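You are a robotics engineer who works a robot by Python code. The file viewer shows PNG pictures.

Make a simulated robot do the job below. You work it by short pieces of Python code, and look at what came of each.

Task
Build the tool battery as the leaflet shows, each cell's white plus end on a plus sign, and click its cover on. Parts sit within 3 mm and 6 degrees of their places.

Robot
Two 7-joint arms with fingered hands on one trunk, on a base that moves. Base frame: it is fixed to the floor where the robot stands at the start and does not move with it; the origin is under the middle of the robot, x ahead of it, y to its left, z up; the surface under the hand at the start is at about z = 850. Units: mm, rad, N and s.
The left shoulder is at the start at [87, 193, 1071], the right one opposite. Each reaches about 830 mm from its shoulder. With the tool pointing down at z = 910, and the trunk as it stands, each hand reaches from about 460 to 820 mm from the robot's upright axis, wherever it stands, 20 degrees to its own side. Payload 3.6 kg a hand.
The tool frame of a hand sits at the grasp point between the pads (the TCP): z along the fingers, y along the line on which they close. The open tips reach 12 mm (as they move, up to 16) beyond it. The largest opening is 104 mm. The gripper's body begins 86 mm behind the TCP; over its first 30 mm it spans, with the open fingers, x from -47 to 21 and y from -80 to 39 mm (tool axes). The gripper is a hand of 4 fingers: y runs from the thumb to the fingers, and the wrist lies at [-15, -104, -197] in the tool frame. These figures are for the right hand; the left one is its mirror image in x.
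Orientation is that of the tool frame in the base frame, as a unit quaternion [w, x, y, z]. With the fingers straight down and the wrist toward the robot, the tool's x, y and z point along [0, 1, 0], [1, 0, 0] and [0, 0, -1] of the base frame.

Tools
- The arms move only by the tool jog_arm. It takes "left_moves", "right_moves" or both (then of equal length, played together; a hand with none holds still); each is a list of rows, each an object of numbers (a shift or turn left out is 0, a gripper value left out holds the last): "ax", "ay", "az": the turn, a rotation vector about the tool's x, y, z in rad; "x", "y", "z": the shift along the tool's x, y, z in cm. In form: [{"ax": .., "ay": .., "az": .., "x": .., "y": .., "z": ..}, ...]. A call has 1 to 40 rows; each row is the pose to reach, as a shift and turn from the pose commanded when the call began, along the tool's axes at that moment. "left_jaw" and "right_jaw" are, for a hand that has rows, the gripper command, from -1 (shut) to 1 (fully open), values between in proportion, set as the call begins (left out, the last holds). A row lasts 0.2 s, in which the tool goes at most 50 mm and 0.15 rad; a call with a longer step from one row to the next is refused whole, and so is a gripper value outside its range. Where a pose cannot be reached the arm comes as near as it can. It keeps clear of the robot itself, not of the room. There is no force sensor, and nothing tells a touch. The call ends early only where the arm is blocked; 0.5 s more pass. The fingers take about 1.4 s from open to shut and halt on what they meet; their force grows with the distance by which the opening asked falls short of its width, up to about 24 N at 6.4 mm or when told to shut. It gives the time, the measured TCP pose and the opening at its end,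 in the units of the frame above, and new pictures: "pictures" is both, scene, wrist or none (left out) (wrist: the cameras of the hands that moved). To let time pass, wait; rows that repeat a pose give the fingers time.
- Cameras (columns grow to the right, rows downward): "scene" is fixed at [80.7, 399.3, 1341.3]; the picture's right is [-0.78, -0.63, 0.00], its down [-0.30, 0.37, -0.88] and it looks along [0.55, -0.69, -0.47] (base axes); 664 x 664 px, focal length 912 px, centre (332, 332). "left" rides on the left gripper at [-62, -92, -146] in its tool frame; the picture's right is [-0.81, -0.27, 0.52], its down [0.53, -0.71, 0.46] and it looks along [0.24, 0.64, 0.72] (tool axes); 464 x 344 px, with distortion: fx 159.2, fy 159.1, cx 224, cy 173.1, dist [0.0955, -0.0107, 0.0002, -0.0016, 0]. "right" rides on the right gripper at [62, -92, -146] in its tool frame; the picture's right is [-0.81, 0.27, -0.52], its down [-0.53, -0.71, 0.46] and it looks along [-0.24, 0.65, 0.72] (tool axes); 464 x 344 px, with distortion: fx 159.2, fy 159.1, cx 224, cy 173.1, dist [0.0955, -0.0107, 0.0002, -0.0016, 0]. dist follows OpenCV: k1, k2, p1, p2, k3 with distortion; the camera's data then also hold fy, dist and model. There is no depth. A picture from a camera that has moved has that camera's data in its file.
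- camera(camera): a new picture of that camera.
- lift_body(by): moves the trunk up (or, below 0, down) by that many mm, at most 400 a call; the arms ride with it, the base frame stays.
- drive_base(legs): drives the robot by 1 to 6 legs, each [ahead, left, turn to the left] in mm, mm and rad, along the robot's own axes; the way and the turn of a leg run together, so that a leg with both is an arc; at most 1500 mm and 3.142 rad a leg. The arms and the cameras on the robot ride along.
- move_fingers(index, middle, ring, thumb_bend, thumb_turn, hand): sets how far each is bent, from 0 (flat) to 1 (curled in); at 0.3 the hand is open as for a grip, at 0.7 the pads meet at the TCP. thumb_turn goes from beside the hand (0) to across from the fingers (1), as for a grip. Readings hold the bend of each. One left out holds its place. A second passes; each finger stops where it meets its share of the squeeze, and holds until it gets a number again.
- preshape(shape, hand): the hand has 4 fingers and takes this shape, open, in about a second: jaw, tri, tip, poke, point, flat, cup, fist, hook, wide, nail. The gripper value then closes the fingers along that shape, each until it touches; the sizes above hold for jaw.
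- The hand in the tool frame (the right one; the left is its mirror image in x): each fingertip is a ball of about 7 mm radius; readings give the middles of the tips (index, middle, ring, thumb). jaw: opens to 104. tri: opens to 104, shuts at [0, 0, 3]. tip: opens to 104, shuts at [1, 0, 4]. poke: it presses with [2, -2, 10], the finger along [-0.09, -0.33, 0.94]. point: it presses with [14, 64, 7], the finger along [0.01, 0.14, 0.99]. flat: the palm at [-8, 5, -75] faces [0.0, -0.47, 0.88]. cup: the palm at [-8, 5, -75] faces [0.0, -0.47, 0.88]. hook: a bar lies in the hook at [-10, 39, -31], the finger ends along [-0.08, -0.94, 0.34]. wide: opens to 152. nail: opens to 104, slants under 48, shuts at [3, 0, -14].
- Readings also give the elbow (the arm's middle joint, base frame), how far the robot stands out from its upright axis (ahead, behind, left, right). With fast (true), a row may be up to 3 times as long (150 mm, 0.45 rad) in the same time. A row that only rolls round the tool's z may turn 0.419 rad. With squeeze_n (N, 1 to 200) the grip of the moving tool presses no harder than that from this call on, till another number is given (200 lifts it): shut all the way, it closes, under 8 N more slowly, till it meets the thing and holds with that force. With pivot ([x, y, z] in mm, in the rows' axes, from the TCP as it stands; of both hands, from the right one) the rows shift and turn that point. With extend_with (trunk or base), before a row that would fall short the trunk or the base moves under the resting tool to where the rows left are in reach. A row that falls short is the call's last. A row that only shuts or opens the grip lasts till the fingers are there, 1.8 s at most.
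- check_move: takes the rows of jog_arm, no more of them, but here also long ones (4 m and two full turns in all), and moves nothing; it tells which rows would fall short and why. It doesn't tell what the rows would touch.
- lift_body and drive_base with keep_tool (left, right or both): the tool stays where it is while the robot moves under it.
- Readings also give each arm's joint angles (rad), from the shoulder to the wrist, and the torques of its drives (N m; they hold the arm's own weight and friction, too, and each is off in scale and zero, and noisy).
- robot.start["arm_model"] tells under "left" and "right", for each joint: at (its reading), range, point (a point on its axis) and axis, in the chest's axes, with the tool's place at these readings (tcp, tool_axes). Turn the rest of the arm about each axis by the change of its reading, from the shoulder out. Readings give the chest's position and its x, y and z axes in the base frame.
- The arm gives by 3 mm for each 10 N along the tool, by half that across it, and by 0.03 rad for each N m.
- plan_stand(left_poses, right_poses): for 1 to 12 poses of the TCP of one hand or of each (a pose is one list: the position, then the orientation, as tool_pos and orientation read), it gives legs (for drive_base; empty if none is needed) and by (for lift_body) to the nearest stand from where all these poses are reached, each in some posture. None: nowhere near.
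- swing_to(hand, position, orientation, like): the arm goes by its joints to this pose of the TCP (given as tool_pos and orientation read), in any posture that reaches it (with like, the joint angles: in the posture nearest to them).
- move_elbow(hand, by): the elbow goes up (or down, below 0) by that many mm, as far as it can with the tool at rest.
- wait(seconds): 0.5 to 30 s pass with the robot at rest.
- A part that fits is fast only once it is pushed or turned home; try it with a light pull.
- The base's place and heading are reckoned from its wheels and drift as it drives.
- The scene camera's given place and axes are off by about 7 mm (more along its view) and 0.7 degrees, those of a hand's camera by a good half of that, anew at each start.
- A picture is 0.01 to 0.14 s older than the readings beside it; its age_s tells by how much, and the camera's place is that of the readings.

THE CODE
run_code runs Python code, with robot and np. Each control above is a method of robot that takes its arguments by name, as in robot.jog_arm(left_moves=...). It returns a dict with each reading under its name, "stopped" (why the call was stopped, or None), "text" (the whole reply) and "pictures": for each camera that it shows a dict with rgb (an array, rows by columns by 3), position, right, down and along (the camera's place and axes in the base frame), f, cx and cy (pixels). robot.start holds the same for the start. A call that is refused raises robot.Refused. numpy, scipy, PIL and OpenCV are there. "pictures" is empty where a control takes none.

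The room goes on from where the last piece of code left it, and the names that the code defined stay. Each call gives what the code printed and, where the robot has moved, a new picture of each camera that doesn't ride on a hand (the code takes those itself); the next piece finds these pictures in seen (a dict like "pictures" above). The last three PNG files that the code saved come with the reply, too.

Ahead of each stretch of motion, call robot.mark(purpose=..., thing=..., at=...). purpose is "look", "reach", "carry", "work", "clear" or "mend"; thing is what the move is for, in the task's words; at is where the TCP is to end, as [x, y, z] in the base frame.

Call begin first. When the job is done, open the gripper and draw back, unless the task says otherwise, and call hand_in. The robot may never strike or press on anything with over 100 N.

Request:
begin()

```text
The code runs in /workdir/runs/start0.
time: 0.0
left_tool_pos: [439.7, 98.0, 1128.0]
left_orientation: [0.0, 0.707, 0.707, -0.001]
left_grip_width: 103.7
left_shape: jaw
left_bend: [0.3, 0.3, 0.3, 0.3, 0.97]
left_fingertips: [[-5.9, 58.2, 3.0], [12.0, 58.6, 3.8], [27.0, 59.1, 0.8], [-0.7, -58.7, 1.6]]
left_joint angles: [2.499, 0.637, -1.009, 2.039, 1.499, -2.011, 1.314]
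left_joint torques: [12.71, -0.73, 5.58, -2.95, -0.66, 0.28, 0.1]
left_elbow: [334.4, 360.6, 1169.5]
right_tool_pos: [517.1, -283.0, 1082.4]
right_orientation: [-0.001, 0.707, 0.707, -0.001]
right_grip_width: 103.4
right_shape: jaw
right_bend: [0.3, 0.3, 0.3, 0.3, 0.97]
right_fingertips: [[6.3, 58.1, 3.0], [-10.9, 59.1, 4.3], [-27.7, 59.2, 0.0], [0.3, -59.0, 1.8]]
right_joint angles: [2.026, 0.972, -0.627, 1.881, -1.908, 1.916, -2.496]
right_joint torques: [12.64, 2.36, 5.07, 1.62, -0.55, -0.79, 0.03]
right_elbow: [278.7, -436.9, 1065.5]
trunk travel left (down, up): [-300.0, 236.0]
robot x, y, heading: [1.5, 0.8, 0.003]
stands out: [593.0, 284.0, 432.0, 519.0]
chest position: [70.4, 0.8, 1082.1]
chest axes: [[0.8266, 0.0, -0.5628], [0.0, 1.0, 0.0], [0.5628, 0.0, 0.8266]]
at 0 s; pictures: scene
```

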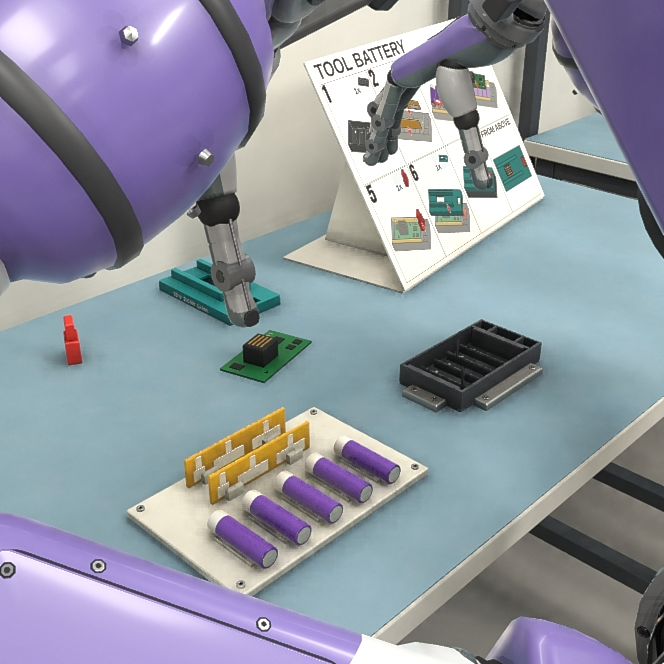

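```python
import numpy as np, cv2
from PIL import Image
print(robot.start.keys())
print(robot.start['arm_model'])
def save(p,name,scale=1):
    im=Image.fromarray(np.asarray(p['rgb']).astype(np.uint8))
    if scale!=1: im=im.resize((int(im.width*scale),int(im.height*scale)),Image.LANCZOS)
    im.save(name)
P={}
for c in ['scene','left','right']:
    r=robot.camera(camera=c)
    p=r['pictures'][c]
    P[c]=p
    print({k:v for k,v in p.items() if k!='rgb'})
    save(p,c+'0.png',2 if c=='scene' else 3)
```

```text
dict_keys(['stopped', 'text', 'time', 'left_tool_pos', 'left_orientation', 'left_grip_width', 'left_shape', 'left_bend', 'left_fingertips', 'left_joint angles', 'left_joint torques', 'left_elbow', 'right_tool_pos', 'right_orientation', 'right_grip_width', 'right_shape', 'right_bend', 'right_fingertips', 'right_joint angles', 'right_joint torques', 'right_elbow', 'trunk travel left (down, up)', 'robot x, y, heading', 'stands out', 'chest position', 'chest axes', 'pictures', 'arm_model'])
{'left': {'at': [2.49879, 0.63705, -1.0088, 2.03802, 1.49959, -2.0101, 1.31406], 'range': [[-1.15192, 2.96706], [-0.40143, 2.56563], [-2.56563, 2.56563], [0.03491, 2.51327], [-2.86234, 2.86234], [-2.00713, 2.00713], [-3.00197, 3.00197]], 'point': [[20.0, 124.6, 0.0], [20.0, 192.6, 0.0], [65.1, 248.3, 60.2], [166.7, 358.4, 221.8], [147.3, 284.3, 280.8], [83.0, 112.9, 350.3], [135.1, 112.9, 332.6]], 'axis': [[0.0, -1.0, 0.0], [-0.8004, 0.0, 0.5995], [-0.4819, -0.5948, -0.6434], [0.8673, -0.4284, -0.2535], [0.3285, 0.8752, -0.3551], [-0.3113, -0.2546, -0.9156], [-0.9468, 0.0001, 0.3219]], 'slides': [False, False, False, False, False, False, False], 'tcp': [280.3, 97.8, 246.0], 'tool_axes': [[-0.0002, 1.0, -0.0008], [0.8269, 0.0006, 0.5624], [0.5624, -0.0005, -0.8269]]}, 'right': {'at':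 [2.02685, 0.9718, -0.62622, 1.88094, -1.90799, 1.91672, -2.4953], 'range': [[-1.15192, 2.96706], [-0.40143, 2.56563], [-2.56563, 2.56563], [0.03491, 2.51327], [-2.86234, 2.86234], [-2.00713, 2.00713], [-3.00197, 3.00197]], 'point': [[20.0, -124.6, 0.0], [20.0, -192.6, 0.0], [67.4, -269.9, 23.2], [180.2, -440.6, 104.9], [187.6, -408.4, 195.7], [171.8, -297.4, 356.3], [223.9, -297.4, 338.7]], 'axis': [[0.0, -1.0, 0.0], [0.4404, 0.0, -0.8978], [0.5062, -0.8259, 0.2483], [-0.8589, -0.4569, 0.2315], [-0.0804, 0.5668, 0.8199], [-0.1932, 0.7981, -0.5706], [0.9472, 0.0, -0.3207]], 'slides': [False, False, False, False, False, False, False], 'tcp': [369.2, -282.4, 252.2], 'tool_axes': [[-0.0001, 1.0, -0.0003], [0.8262, 0.0002, 0.5634], [0.5634, -0.0001, -0.8262]]}}
{'position': array([  80.7,  399.3, 1341.3]), 'right': array([-0.778 , -0.6283,  0.    ]), 'down': array([-0.296 ,  0.3666, -0.882 ]), 'along': array([ 0.5542, -0.6862, -0.4712]), 'f': 911.9, 'cx': 332.0, 'cy': 332.0, 'age_s': 0.042}
{'position': array([ 348.7,   36.9, 1273.3]), 'right': array([-0.2761, -0.81  , -0.5173]), 'down': array([-0.713 ,  0.5336, -0.4549]), 'along': array([ 0.6446,  0.2432, -0.7248]), 'f': 159.2, 'cx': 224.0, 'cy': 173.1, 'fy': 159.1, 'dist': array([ 0.0955, -0.0107,  0.0002, -0.0016,  0.    ]), 'model': 'radial', 'age_s': 0.016}
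{'position': array([ 425.8, -220.6, 1227.9]), 'right': array([ 0.274 , -0.81  ,  0.5184]), 'down': array([-0.7129, -0.5328, -0.4559]), 'along': array([ 0.6455, -0.2446, -0.7235]), 'f': 159.2, 'cx': 224.0, 'cy': 173.1, 'fy': 159.1, 'dist': array([ 0.0955, -0.0107,  0.0002, -0.0016,  0.    ]), 'model': 'radial', 'age_s': 0.034}
at 0 s; pictures: scene0.png, left0.png, right0.png
```

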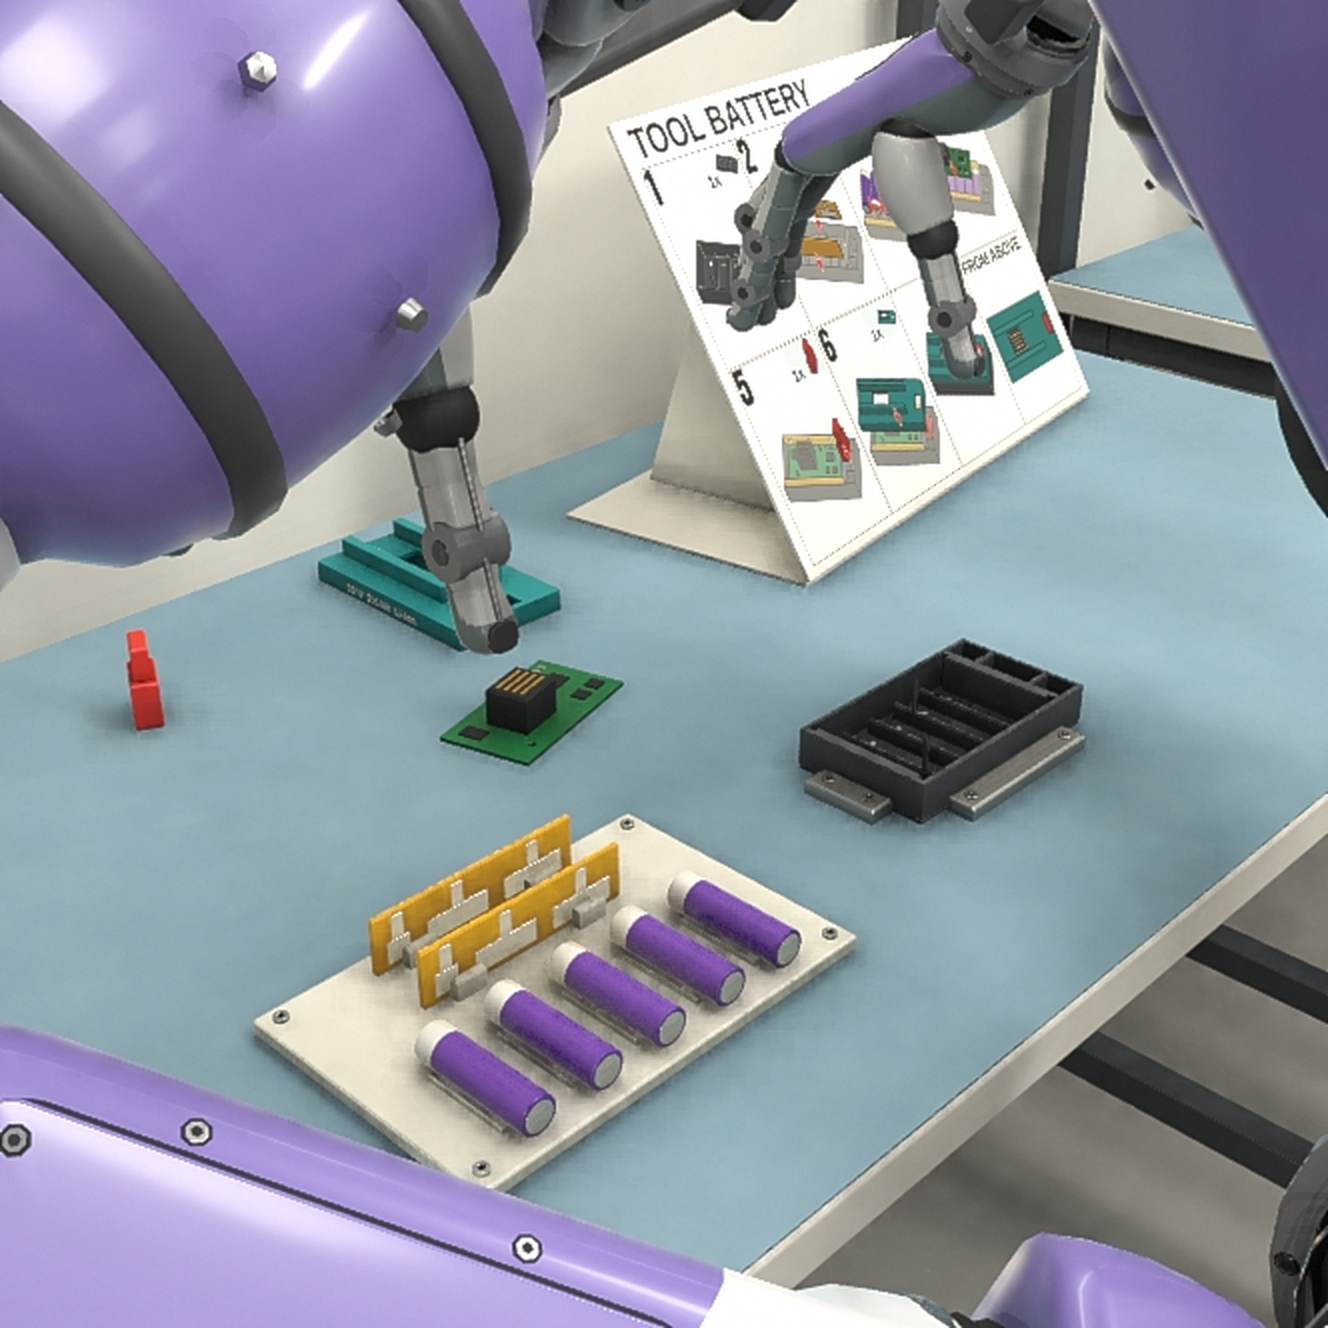

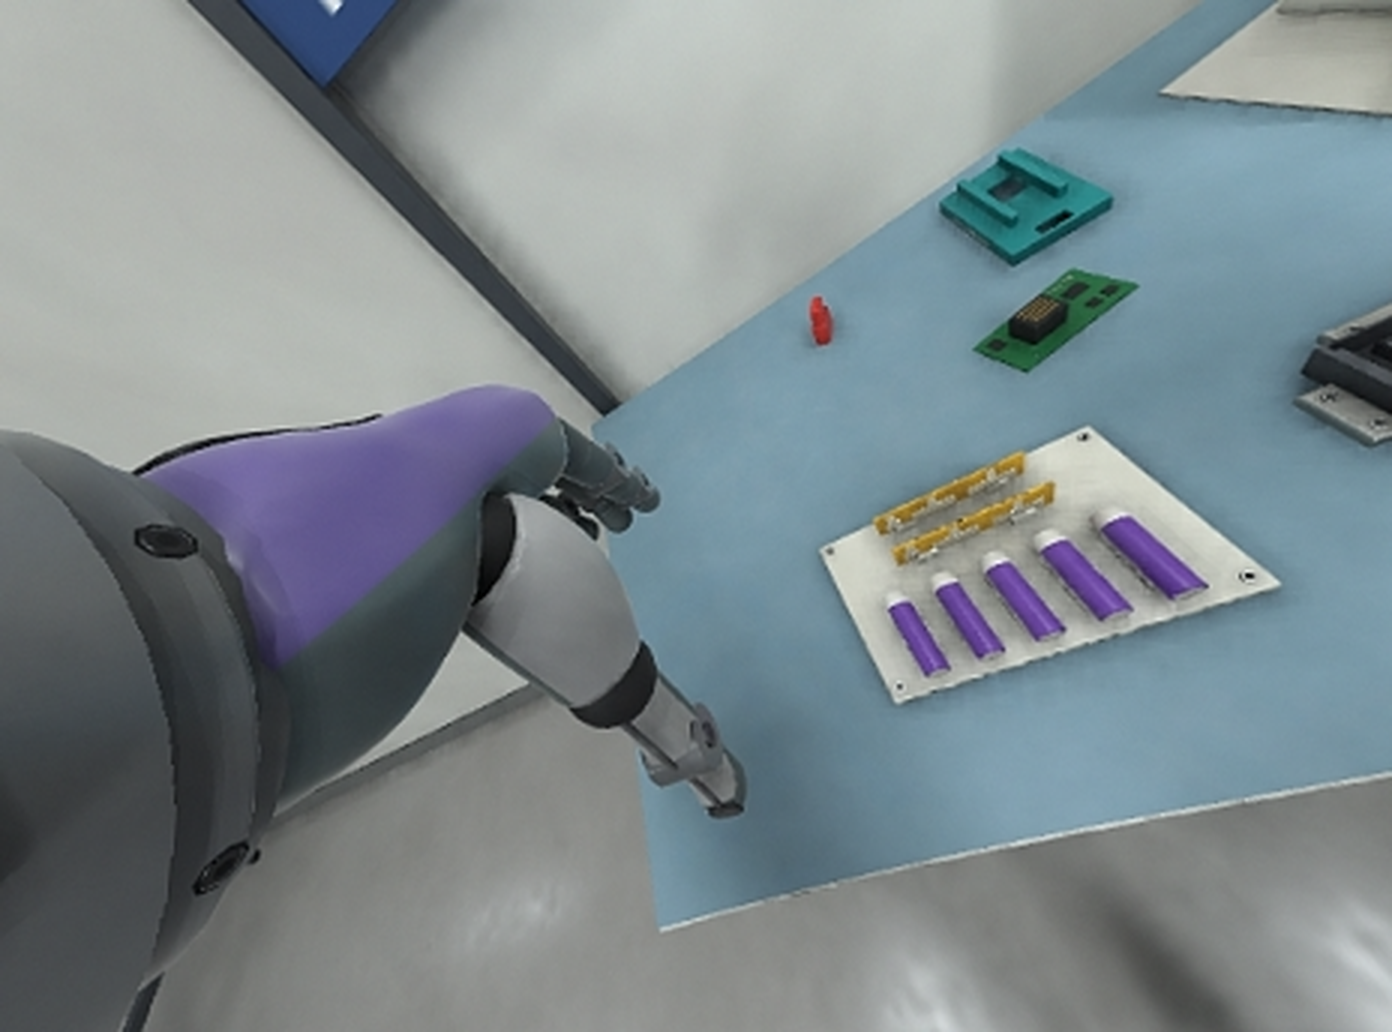

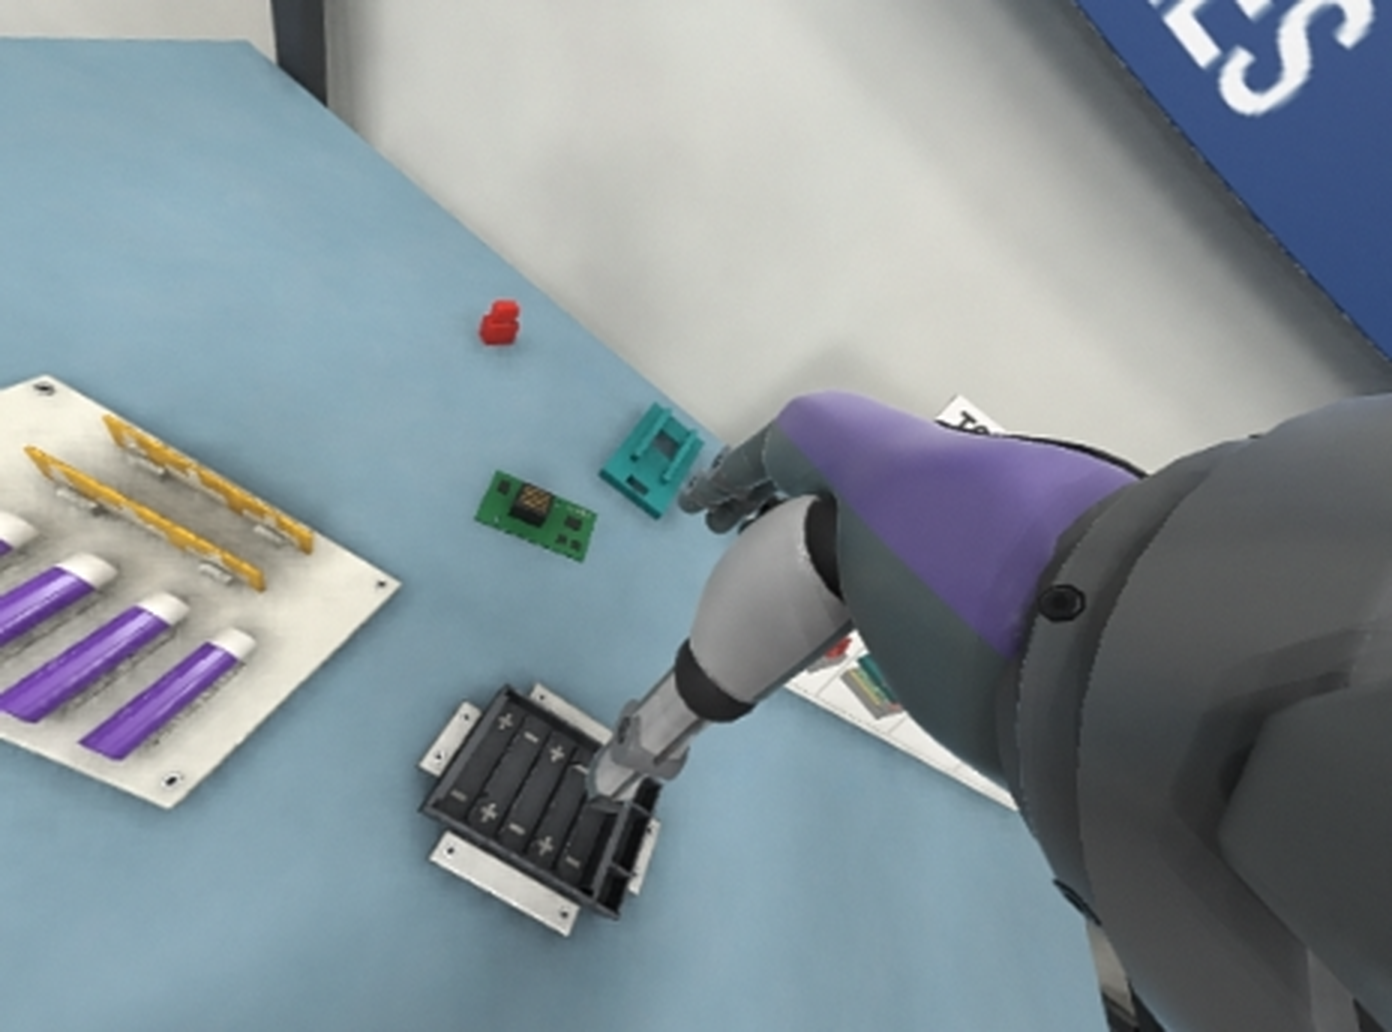

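```python
from scipy.spatial.transform import Rotation as Rot
def crop(p,x0,y0,x1,y1,s,name,grid=0):
    im=Image.fromarray(np.asarray(p['rgb']).astype(np.uint8)).crop((x0,y0,x1,y1))
    im=im.resize((int(im.width*s),int(im.height*s)),Image.BICUBIC)
    if grid:
        from PIL import ImageDraw
        d=ImageDraw.Draw(im)
        for x in range((x0//grid+1)*grid,x1,grid):
            X=(x-x0+0.5)*s; d.line([(X,0),(X,8)],fill=(255,255,0)); d.text((X+2,8),str(x),fill=(255,255,0))
        for y in range((y0//grid+1)*grid,y1,grid):
            Y=(y-y0+0.5)*s; d.line([(0,Y),(8,Y)],fill=(255,255,0)); d.text((10,Y-4),str(y),fill=(255,255,0))
    im.save(name)
def KD(p):
    K=np.array([[p['f'],0,p['cx']],[0,p.get('fy',p['f']),p['cy']],[0,0,1.]])
    D=np.array(p.get('dist',np.zeros(5)),float)
    return K,D
def Rc(p): return np.array([p['right'],p['down'],p['along']],float).T
def ray(p,u,v):
    K,D=KD(p)
    x=cv2.undistortPointsIter(np.array([[[u,v]]],float),K,D,None,None,(cv2.TERM_CRITERIA_COUNT|cv2.TERM_CRITERIA_EPS,100,1e-9))[0,0]
    d=Rc(p)@np.array([x[0],x[1],1.]); return d/np.linalg.norm(d)
def bp(p,u,v,z):
    d=ray(p,u,v); o=np.array(p['position'],float); return o+d*(z-o[2])/d[2]
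def proj(p,X):
    X=np.atleast_2d(np.array(X,float)); K,D=KD(p)
    Y=(X-np.array(p['position']))@Rc(p)
    x=Y[:,0]/Y[:,2]; y=Y[:,1]/Y[:,2]; r2=x*x+y*y
    k=1+D[0]*r2+D[1]*r2*r2+D[4]*r2**3
    xd=x*k+2*D[2]*x*y+D[3]*(r2+2*x*x); yd=y*k+D[2]*(r2+2*y*y)+2*D[3]*x*y
    return np.stack([K[0,0]*xd+K[0,2],K[1,1]*yd+K[1,2]],1)
def tri(obs):
    A=np.zeros((3,3));b=np.zeros(3)
    for p,u,v in obs:
        d=ray(p,u,v);M=np.eye(3)-np.outer(d,d);A+=M;b+=M@np.array(p['position'])
    X=np.linalg.solve(A,b)
    return X,[np.round(proj(p,X)[0]-[u,v],1) for p,u,v in obs]
S=P['scene']
crop(S,295,10,555,300,5,'a.png',20)
crop(S,385,305,555,425,8,'b.png',20)
crop(S,115,390,440,605,4,'c.png',20)
for n,(u,v) in dict(hous=(461,412),tray1=(127,517),tray2=(314,409),tray3=(428,469),latch=(74,364),board=(264,382),cover=(232,325),leaf=(404,291),leaf2=(544,197)).items():
    print(n,bp(S,u,v,850).round(1))
```

```text
hous [ 455.2 -266.1  850. ]
tray1 [586.3  43.7 850. ]
tray2 [ 571.  -179.5  850. ]
tray3 [ 428.9 -168.1  850. ]
latch [828.1 -85.6 850. ]
board [ 644.3 -186.3  850. ]
cover [ 759.6 -256.7  850. ]
leaf [ 656.9 -457.2  850. ]
leaf2 [ 682.4 -879.4  850. ]
at 0 s; pictures: a.png, b.png, c.png
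```

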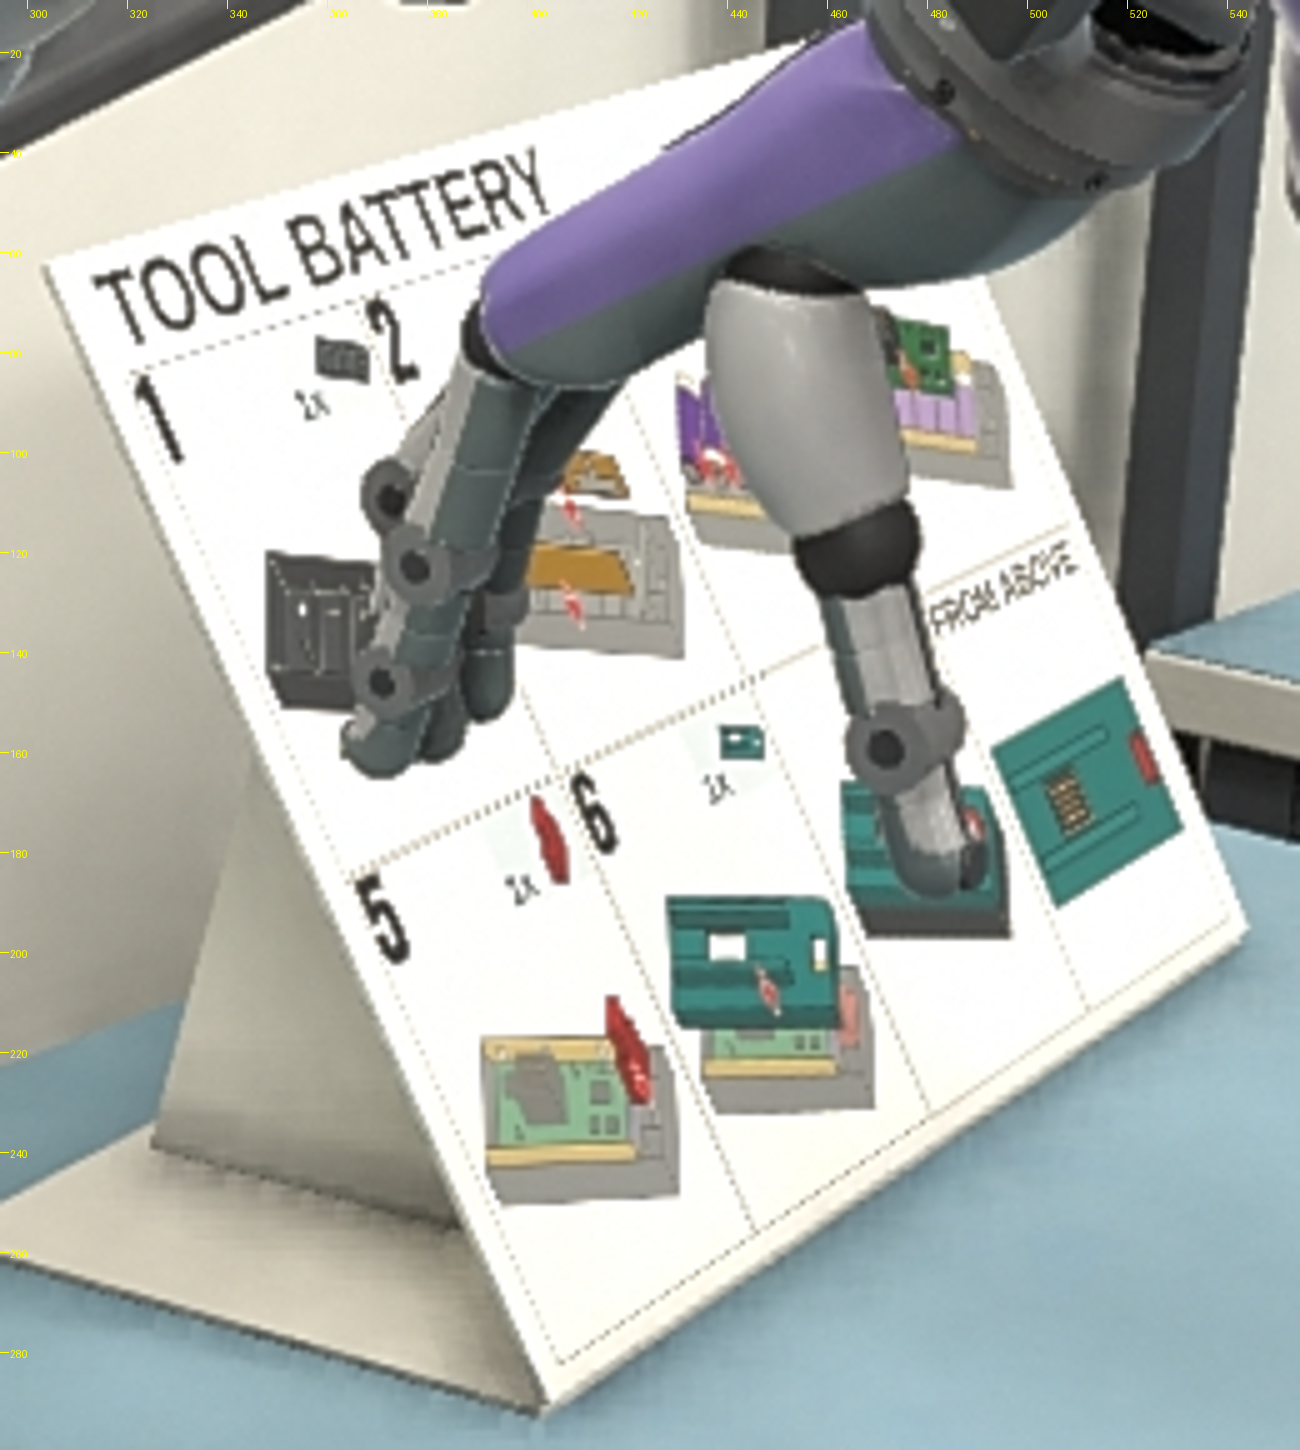

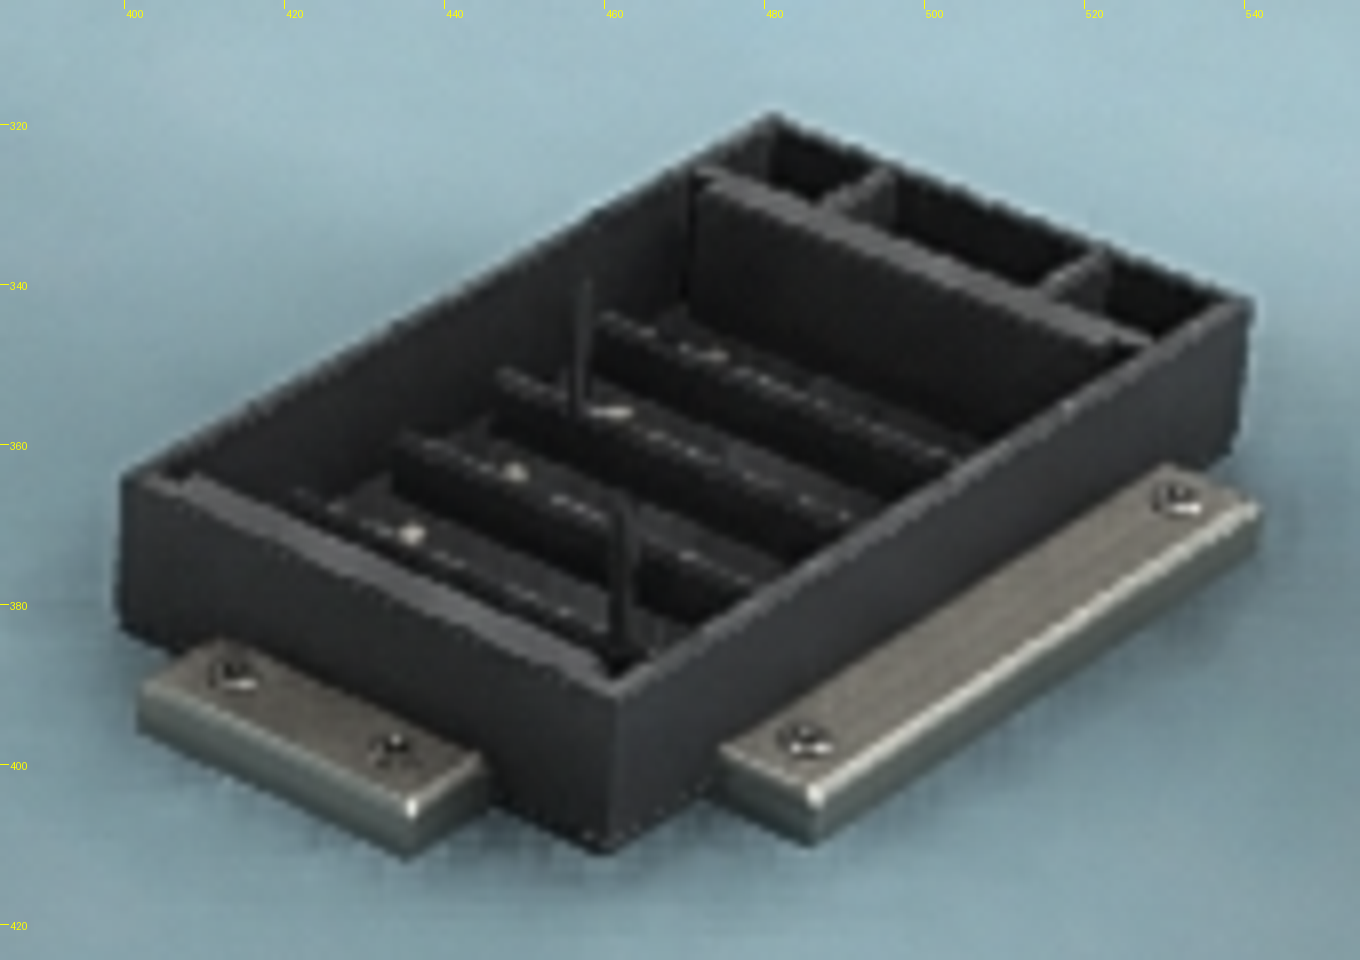

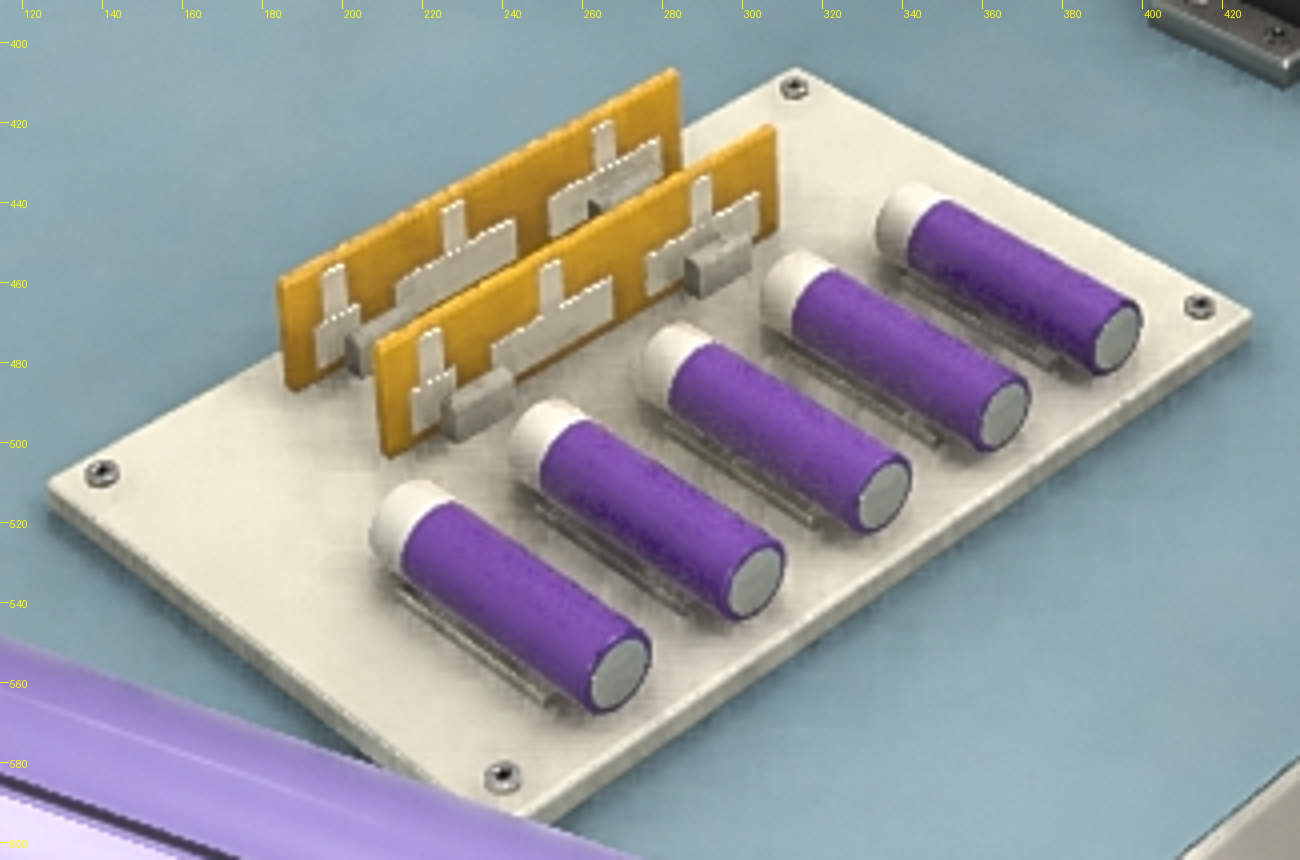

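```python
from scipy.optimize import least_squares
AM=robot.start['arm_model']
last=robot.start
def q2R(q): return Rot.from_quat([q[1],q[2],q[3],q[0]]).as_matrix()
def R2q(R):
    q=Rot.from_matrix(R).as_quat(); return [float(q[3]),float(q[0]),float(q[1]),float(q[2])]
R0=np.array([[0,1,0],[1,0,0],[0,0,-1.]]).T
def Rz(a): return Rot.from_euler('z',a,degrees=True).as_matrix()
def Rx(a): return Rot.from_euler('x',a,degrees=True).as_matrix()
def Ry(a): return Rot.from_euler('y',a,degrees=True).as_matrix()
def down(yaw): return Rz(yaw)@R0
def fk(hand,q,st=None,full=False):
    st=st or last
    m=AM[hand]; R=np.eye(3); t=np.zeros(3); pts=[]
    for i in range(7):
        a=np.array(m['axis'][i]);p=np.array(m['point'][i])
        pts.append(R@p+t)
        Ri=Rot.from_rotvec(a/np.linalg.norm(a)*(q[i]-m['at'][i])).as_matrix()
        t=t+R@(p-Ri@p); R=R@Ri
    C=np.array(st['chest axes']).T; c=np.array(st['chest position'])
    pos=C@(R@np.array(m['tcp'])+t)+c; Rt=C@R@np.array(m['tool_axes']).T
    if full: return pos,Rt,[C@p+c for p in pts]
    return pos,Rt
print(fk('right',last['right_joint angles'],full=True))
def ik(hand,pos,R,q0,st=None,w=0.3):
    rg=np.array(AM[hand]['range']);lo=rg[:,0]+0.02;hi=rg[:,1]-0.02
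    q0=np.clip(q0,lo+1e-3,hi-1e-3)
    def f(q):
        p,Rt=fk(hand,q,st)
        return np.r_[p-pos,300*Rot.from_matrix(Rt@R.T).as_rotvec(),w*(q-q0)]
    s=least_squares(f,q0,bounds=(lo,hi),max_nfev=60)
    return s.x,np.linalg.norm(s.fun[:6])
for hand,pos in [('right',[550,-70,880]),('right',[495,-325,885]),('left',[550,-70,880]),('left',[495,-325,885])]:
    for sg in (1,-1):
        q=np.array(last[hand+'_joint angles'])
        for yaw in range(0,200,30):
            q,e=ik(hand,np.array(pos,float),down(sg*yaw),q)
            print(hand,pos,sg*yaw,q.round(2),round(e,1))
```

```text
(array([ 517.6195854 , -281.57345634, 1082.24141143]), array([[-9.69643321e-04,  1.00001828e+00, -1.65221460e-04],
       [ 9.99999285e-01,  9.17883209e-04, -6.77213254e-04],
       [-7.68567138e-04, -1.65823030e-04, -1.00001846e+00]]), [array([  86.932, -123.8  , 1070.844]), array([  86.932, -191.8  , 1070.844]), array([ 139.14810219, -269.11055307, 1063.30219743]), array([ 278.35213402, -439.82759452, 1067.22270246]), array([ 335.67819191, -407.59774099, 1138.01319772]), array([ 413.22180447, -296.53456219, 1279.48847891]), array([ 446.34347841, -296.53614204, 1235.58905764])])
right [550, -70, 880] 0 [ 1.81  0.59 -1.13  2.   -2.38  1.69 -1.97] 0.0
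right [550, -70, 880] 30 [ 1.91  0.74 -1.23  1.95 -2.07  1.27 -2.48] 0.0
right [550, -70, 880] 60 [ 2.44  0.76 -1.91  1.89 -1.57  0.73 -2.98] 28.9
right [550, -70, 880] 90 [ 2.83  0.49 -2.55  2.05 -1.73  0.1  -2.98] 121.4
right [550, -70, 880] 120 [ 2.78  0.41 -2.55  2.08 -2.14  0.   -2.98] 195.4
right [550, -70, 880] 150 [ 2.24 -0.01 -2.55  0.24 -2.84 -1.99 -2.21] 146.5
right [550, -70, 880] 180 [ 2.42 -0.06 -2.55  0.54 -2.84 -1.99 -2.48] 212.5
right [550, -70, 880] 0 [ 1.81  0.59 -1.13  2.   -2.38  1.69 -1.97] 0.0
right [550, -70, 880] -30 [ 1.95  0.45 -1.29  1.89 -2.36  1.96 -1.43] 0.0
right [550, -70, 880] -60 [ 2.23  0.32 -1.63  1.66 -1.98  1.99 -0.84] 0.0
right [550, -70, 880] -90 [ 2.35  0.17 -1.82  1.37 -1.61  1.99 -0.44] 0.0
right [550, -70, 880] -120 [ 2.4   0.05 -1.99  1.05 -1.25  1.99 -0.14] 0.0
right [550, -70, 880] -150 [ 2.4  -0.02 -2.15  0.78 -0.89  1.99  0.15] 0.0
right [550, -70, 880] -180 [ 2.36  0.05 -2.12  0.7  -0.68  1.94  0.58] 0.0
right [495, -325, 885] 0 [ 1.57  1.44 -0.89  2.15 -2.01  1.19 -2.4 ] 0.0
right [495, -325, 885] 30 [ 2.95  1.43 -2.38  2.05 -1.63  0.86 -2.98] 25.6
right [495, -325, 885] 60 [ 2.95  1.23 -2.55  2.17 -1.8   0.65 -2.98] 131.6
right [495, -325, 885] 90 [ 2.84  1.04 -2.55  2.28 -2.05  0.56 -2.98] 225.3
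right [495, -325, 885] 120 [ 2.79  0.8  -2.55  2.4  -2.24  0.56 -2.98] 308.7
right [495, -325, 885] 150 [ 2.88  0.32 -2.55  2.49 -2.25  0.5  -2.98] 378.5
right [495, -325, 885] 180 [ 2.95 -0.37 -2.55  2.49 -2.41  0.23 -2.98] 420.0
right [495, -325, 885] 0 [ 1.57  1.44 -0.89  2.15 -2.01  1.19 -2.4 ] 0.0
right [495, -325, 885] -30 [ 1.62  1.27 -0.91  2.2  -2.25  1.63 -1.83] 0.0
right [495, -325, 885] -60 [ 1.84  1.11 -1.14  2.11 -2.26  1.99 -1.32] 0.0
right [495, -325, 885] -90 [ 2.38  0.97 -1.8   1.91 -1.88  1.99 -0.71] 0.0
right [495, -325, 885] -120 [ 2.5   0.82 -2.01  1.66 -1.55  1.99 -0.3 ] 0.0
right [495, -325, 885] -150 [ 2.51  0.75 -2.09  1.41 -1.25  1.99  0.04] 0.0
right [495, -325, 885] -180 [ 2.47  0.76 -2.08  1.22 -1.02  1.98  0.4 ] 0.0
left [550, -70, 880] 0 [ 2.11  0.21 -1.48  1.72  0.88 -1.6   1.47] 0.0
left [550, -70, 880] 30 [ 2.1   0.03 -1.47  1.53  0.88 -1.91  1.87] 0.0
left [550, -70, 880] 60 [ 2.23 -0.14 -1.63  1.21  1.19 -1.99  2.3 ] 0.0
left [550, -70, 880] 90 [ 2.33 -0.35 -1.9   0.75  1.62 -1.99  2.57] 0.0
left [550, -70, 880] 120 [ 2.37 -0.38 -2.12  0.59  2.07 -1.99  2.93] 23.4
left [550, -70, 880] 150 [ 2.33 -0.38 -2.55  0.33  2.63 -1.99  2.98] 77.1
left [550, -70, 880] 180 [ 2.16 -0.31 -2.55  0.05  2.71 -1.99  2.98] 185.9
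left [550, -70, 880] 0 [ 2.11  0.21 -1.48  1.72  0.88 -1.6   1.47] 0.0
left [550, -70, 880] -30 [ 2.08  0.35 -1.45  1.75  1.   -1.27  0.93] 0.0
left [550, -70, 880] -60 [ 2.02  0.39 -1.35  1.63  1.33 -1.11  0.18] 0.0
left [550, -70, 880] -90 [ 1.97  0.29 -1.23  1.36  1.67 -1.25 -0.58] 0.0
left [550, -70, 880] -120 [ 2.    0.1  -1.18  0.97  1.83 -1.57 -1.23] 0.0
left [550, -70, 880] -150 [ 2.17 -0.29 -1.47  0.19  2.04 -1.92 -2.03] 1.2
left [550, -70, 880] -180 [ 2.29 -0.38 -2.45  0.25  2.84 -1.99 -2.55] 24.6
left [495, -325, 885] 0 [ 2.19 -0.38 -1.57  1.22  0.94 -1.48  1.61] 57.6
left [495, -325, 885] 30 [ 2.21 -0.38 -1.57  1.22  1.03 -1.69  2.05] 101.2
left [495, -325, 885] 60 [ 2.24 -0.38 -1.57  1.16  1.24 -1.83  2.49] 140.0
left [495, -325, 885] 90 [ 2.25 -0.38 -1.57  1.06  1.51 -1.89  2.95] 166.2
left [495, -325, 885] 120 [ 2.38 -0.38 -1.83  0.78  2.05 -1.78  2.98] 198.7
left [495, -325, 885] 150 [ 2.51 -0.38 -2.36  0.74  2.84 -1.59  2.98] 243.6
left [495, -325, 885] 180 [ 2.21 -0.38 -2.32  0.34  2.84 -1.69  2.98] 317.6
left [495, -325, 885] 0 [ 2.19 -0.38 -1.57  1.22  0.94 -1.48  1.61] 57.6
left [495, -325, 885] -30 [ 2.19 -0.38 -1.57  1.14  1.03 -1.2   1.1 ] 19.7
left [495, -325, 885] -60 [ 2.2  -0.38 -1.57  0.98  1.37 -0.96  0.38] 1.7
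left [495, -325, 885] -90 [ 2.19 -0.38 -1.57  0.8   1.86 -0.96 -0.47] 14.4
left [495, -325, 885] -120 [ 2.18 -0.38 -1.57  0.71  2.15 -1.15 -1.11] 49.8
left [495, -325, 885] -150 [ 2.19 -0.38 -1.57  0.69  2.22 -1.38 -1.57] 93.3
left [495, -325, 885] -180 [ 2.21 -0.38 -1.57  0.74  2.18 -1.59 -1.98] 133.7
at 0 s; pictures: none, as the robot has not moved
```

```python
crop(P['right'],130,215,230,320,12,'a.png',10)
crop(P['right'],145,90,250,195,12,'b.png',10)
crop(S,50,245,330,390,5,'c.png',20)
```

```text
at 0 s; pictures: a.png, b.png, c.png
```

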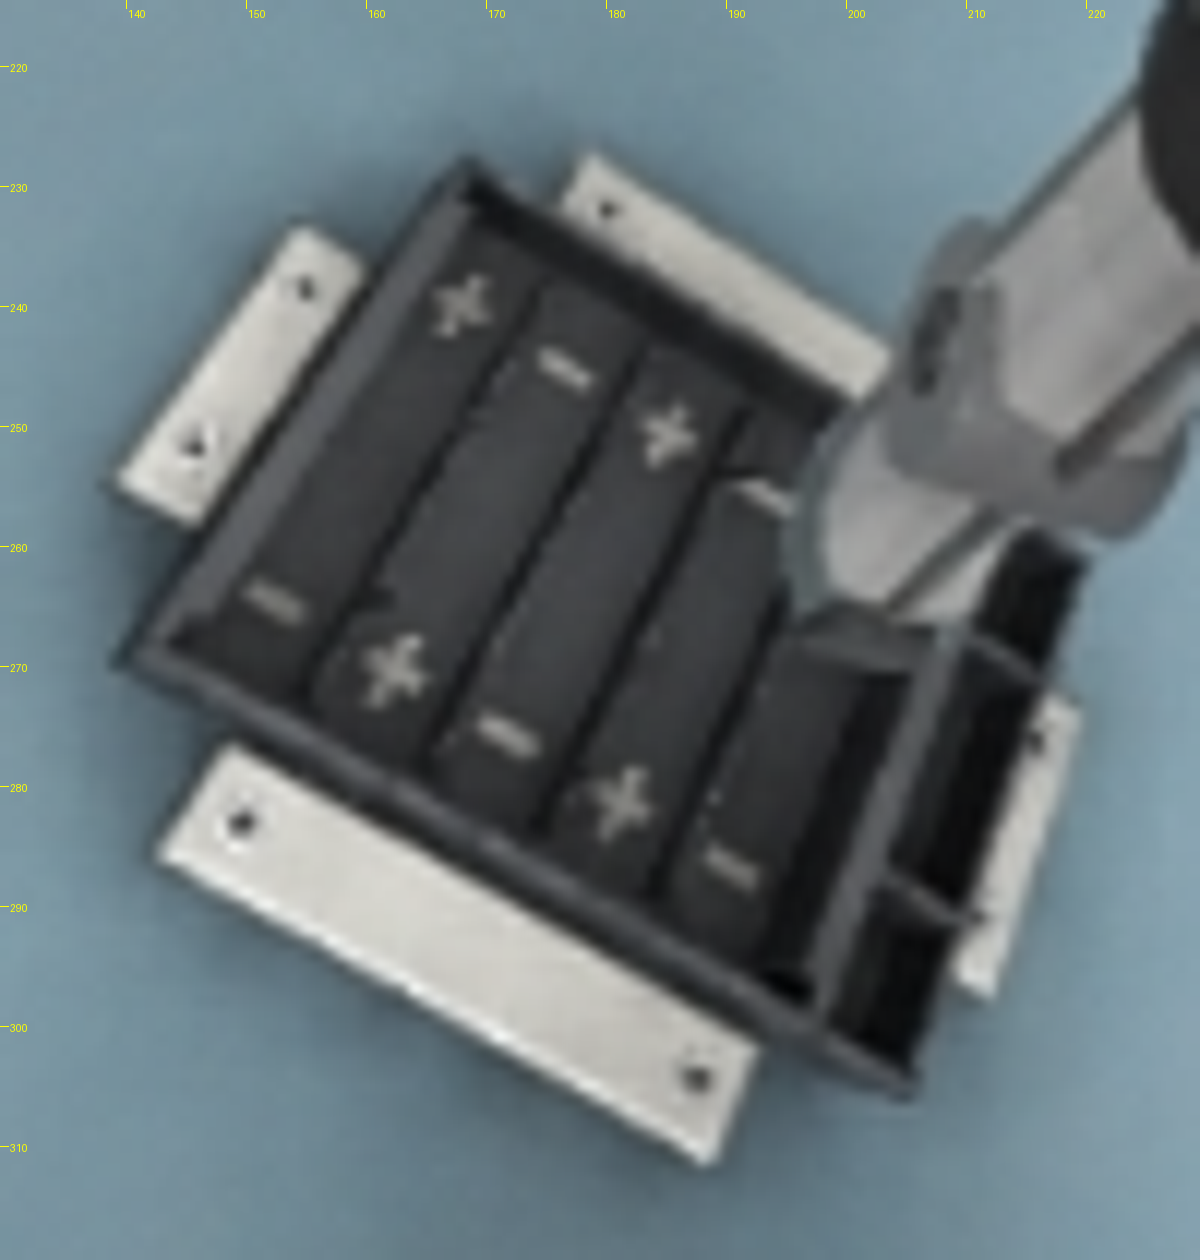

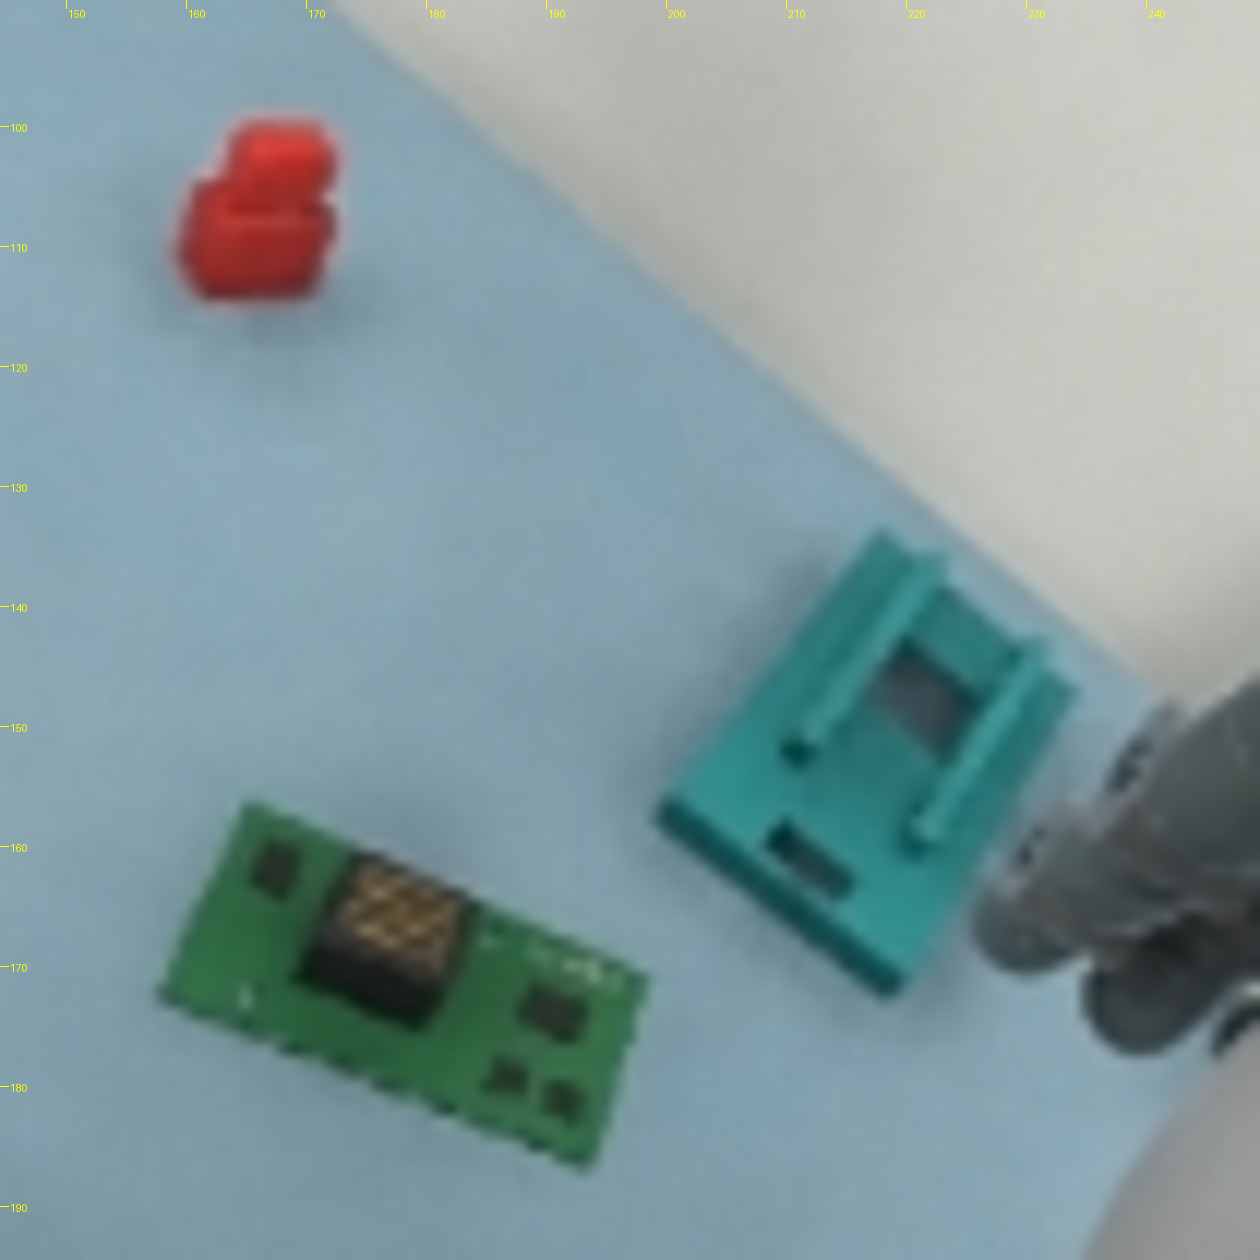

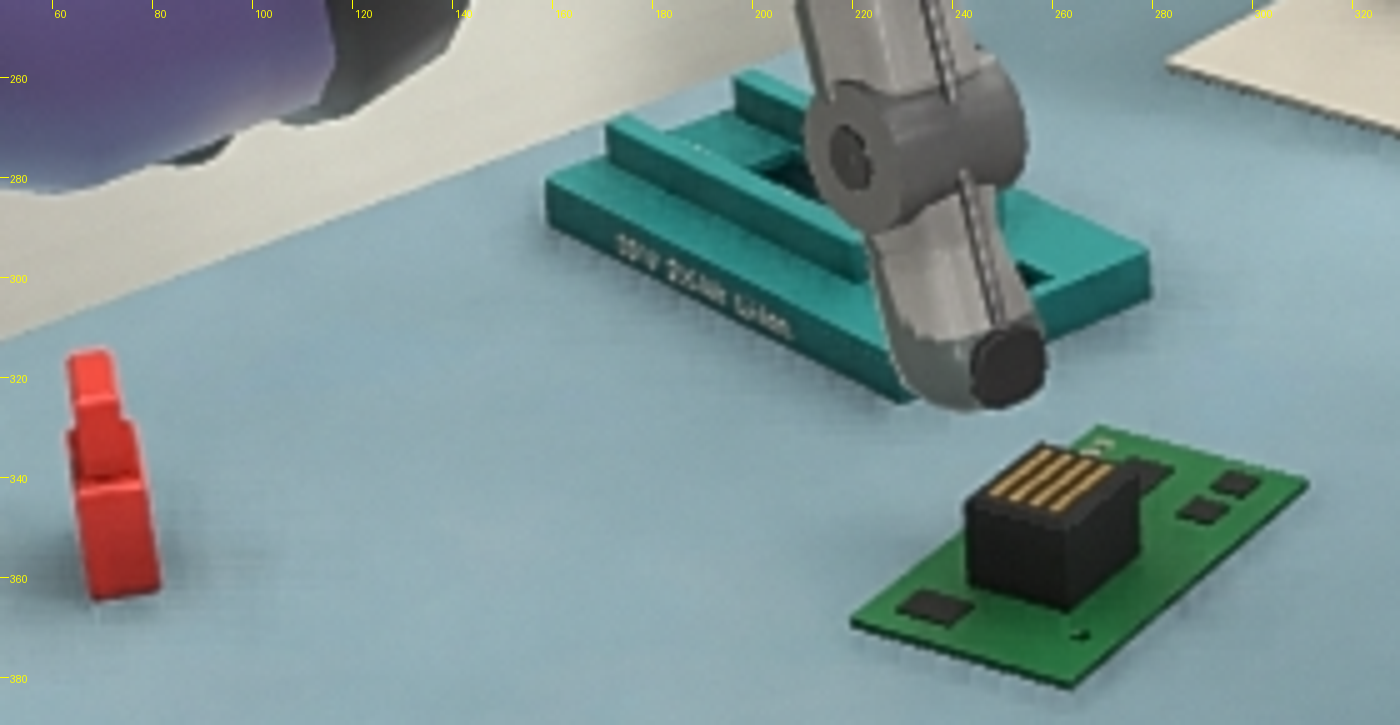

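```python
from PIL import ImageDraw
def overlay_arm(p,cands,name):
    ims=[]
    for hand,pos,R in cands:
        q,e=ik(hand,np.array(pos,float),R,np.array(last[hand+'_joint angles']))
        _,_,pts=fk(hand,q,full=True)
        sx=1 if hand=='right' else -1
        T=lambda v: np.array(pos)+R@(np.array(v,float)*[sx,1,1])
        caps=[(pts[1],pts[3],60),(pts[3],pts[5],50),(pts[5],pts[6],45),(pts[6],T([-15,-104,-197]),40),(T([-15,-104,-197]),T([-12,-70,-160]),42),(T([-12,-70,-150]),T([-10,25,-85]),30),(T([-10,30,-80]),T([-10,14,3]),20),(T([0,-35,-100]),T([0,-14,3]),12)]
        im=Image.fromarray(p['rgb'].astype(np.uint8)).convert('RGBA');ov=Image.new('RGBA',im.size,(0,0,0,0));d=ImageDraw.Draw(ov)
        for a,b,r in caps:
            for t in np.linspace(0,1,20):
                X=a+(b-a)*t;u,v=proj(p,X)[0];rr=r*p['f']/((X-p['position'])@p['along'])
                d.ellipse([u-rr,v-rr,u+rr,v+rr],fill=(255,0,0,110))
        im=Image.alpha_composite(im,ov);ImageDraw.Draw(im).text((5,5),str(pos),fill=(255,255,0));ims.append(im.convert('RGB').resize((442,442)))
    W=Image.new('RGB',(442*3,442*((len(ims)+2)//3)))
    for i,im in enumerate(ims): W.paste(im,(442*(i%3),442*(i//3)))
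    W.save(name)
overlay_arm(S,[('right',[517,-283,1082],down(0)),('right',[570,-370,915],down(0)),('right',[560,-300,930],down(0)),('right',[560,-180,940],down(0)),('right',[550,-70,920],down(0)),('right',[570,-70,880],down(0))],'a.png')
Rr=P['right'];Ll=P['left']
def c2(x0,y0,s): return lambda X,Y:(x0+X/s-0.5,y0+Y/s-0.5)
sb=c2(385,305,8); ra=c2(130,215,12)
for n,a,b in [('s1',(232,675),(305,289)),('s2',(395,748),(195,445)),('s3',(806,741),(241,823)),('s4',(1177,498),(695,1078)),('A',(120,472),(467,152)),('B',(612,698),(112,662)),('C',(1255,303),(912,1100))]:
    X,r=tri([(S,*sb(*a)),(Rr,*ra(*b))]);print(n,X.round(1),r)
```

```text
s1 [ 506.7 -258.8  860.1] [array([0.3, 0.1]), array([ 0. , -0.2])]
s2 [ 481.3 -256.4  860.6] [array([-0.1, -0. ]), array([-0.,  0.])]
s3 [ 442.9 -289.9  860.4] [array([-0.1, -0. ]), array([-0.,  0.])]
s4 [ 435.  -369.9  861.6] [array([-0.4,  0. ]), array([-0. ,  0.3])]
A [ 531.7 -269.1  875.7] [array([0.4, 0.1]), array([ 0. , -0.2])]
B [ 453.2 -260.1  877. ] [array([0.3, 0. ]), array([ 0. , -0.2])]
C [ 441.2 -399.4  875.8] [array([-0.7,  0.1]), array([0.1, 0.5])]
at 0 s; pictures: a.png
```

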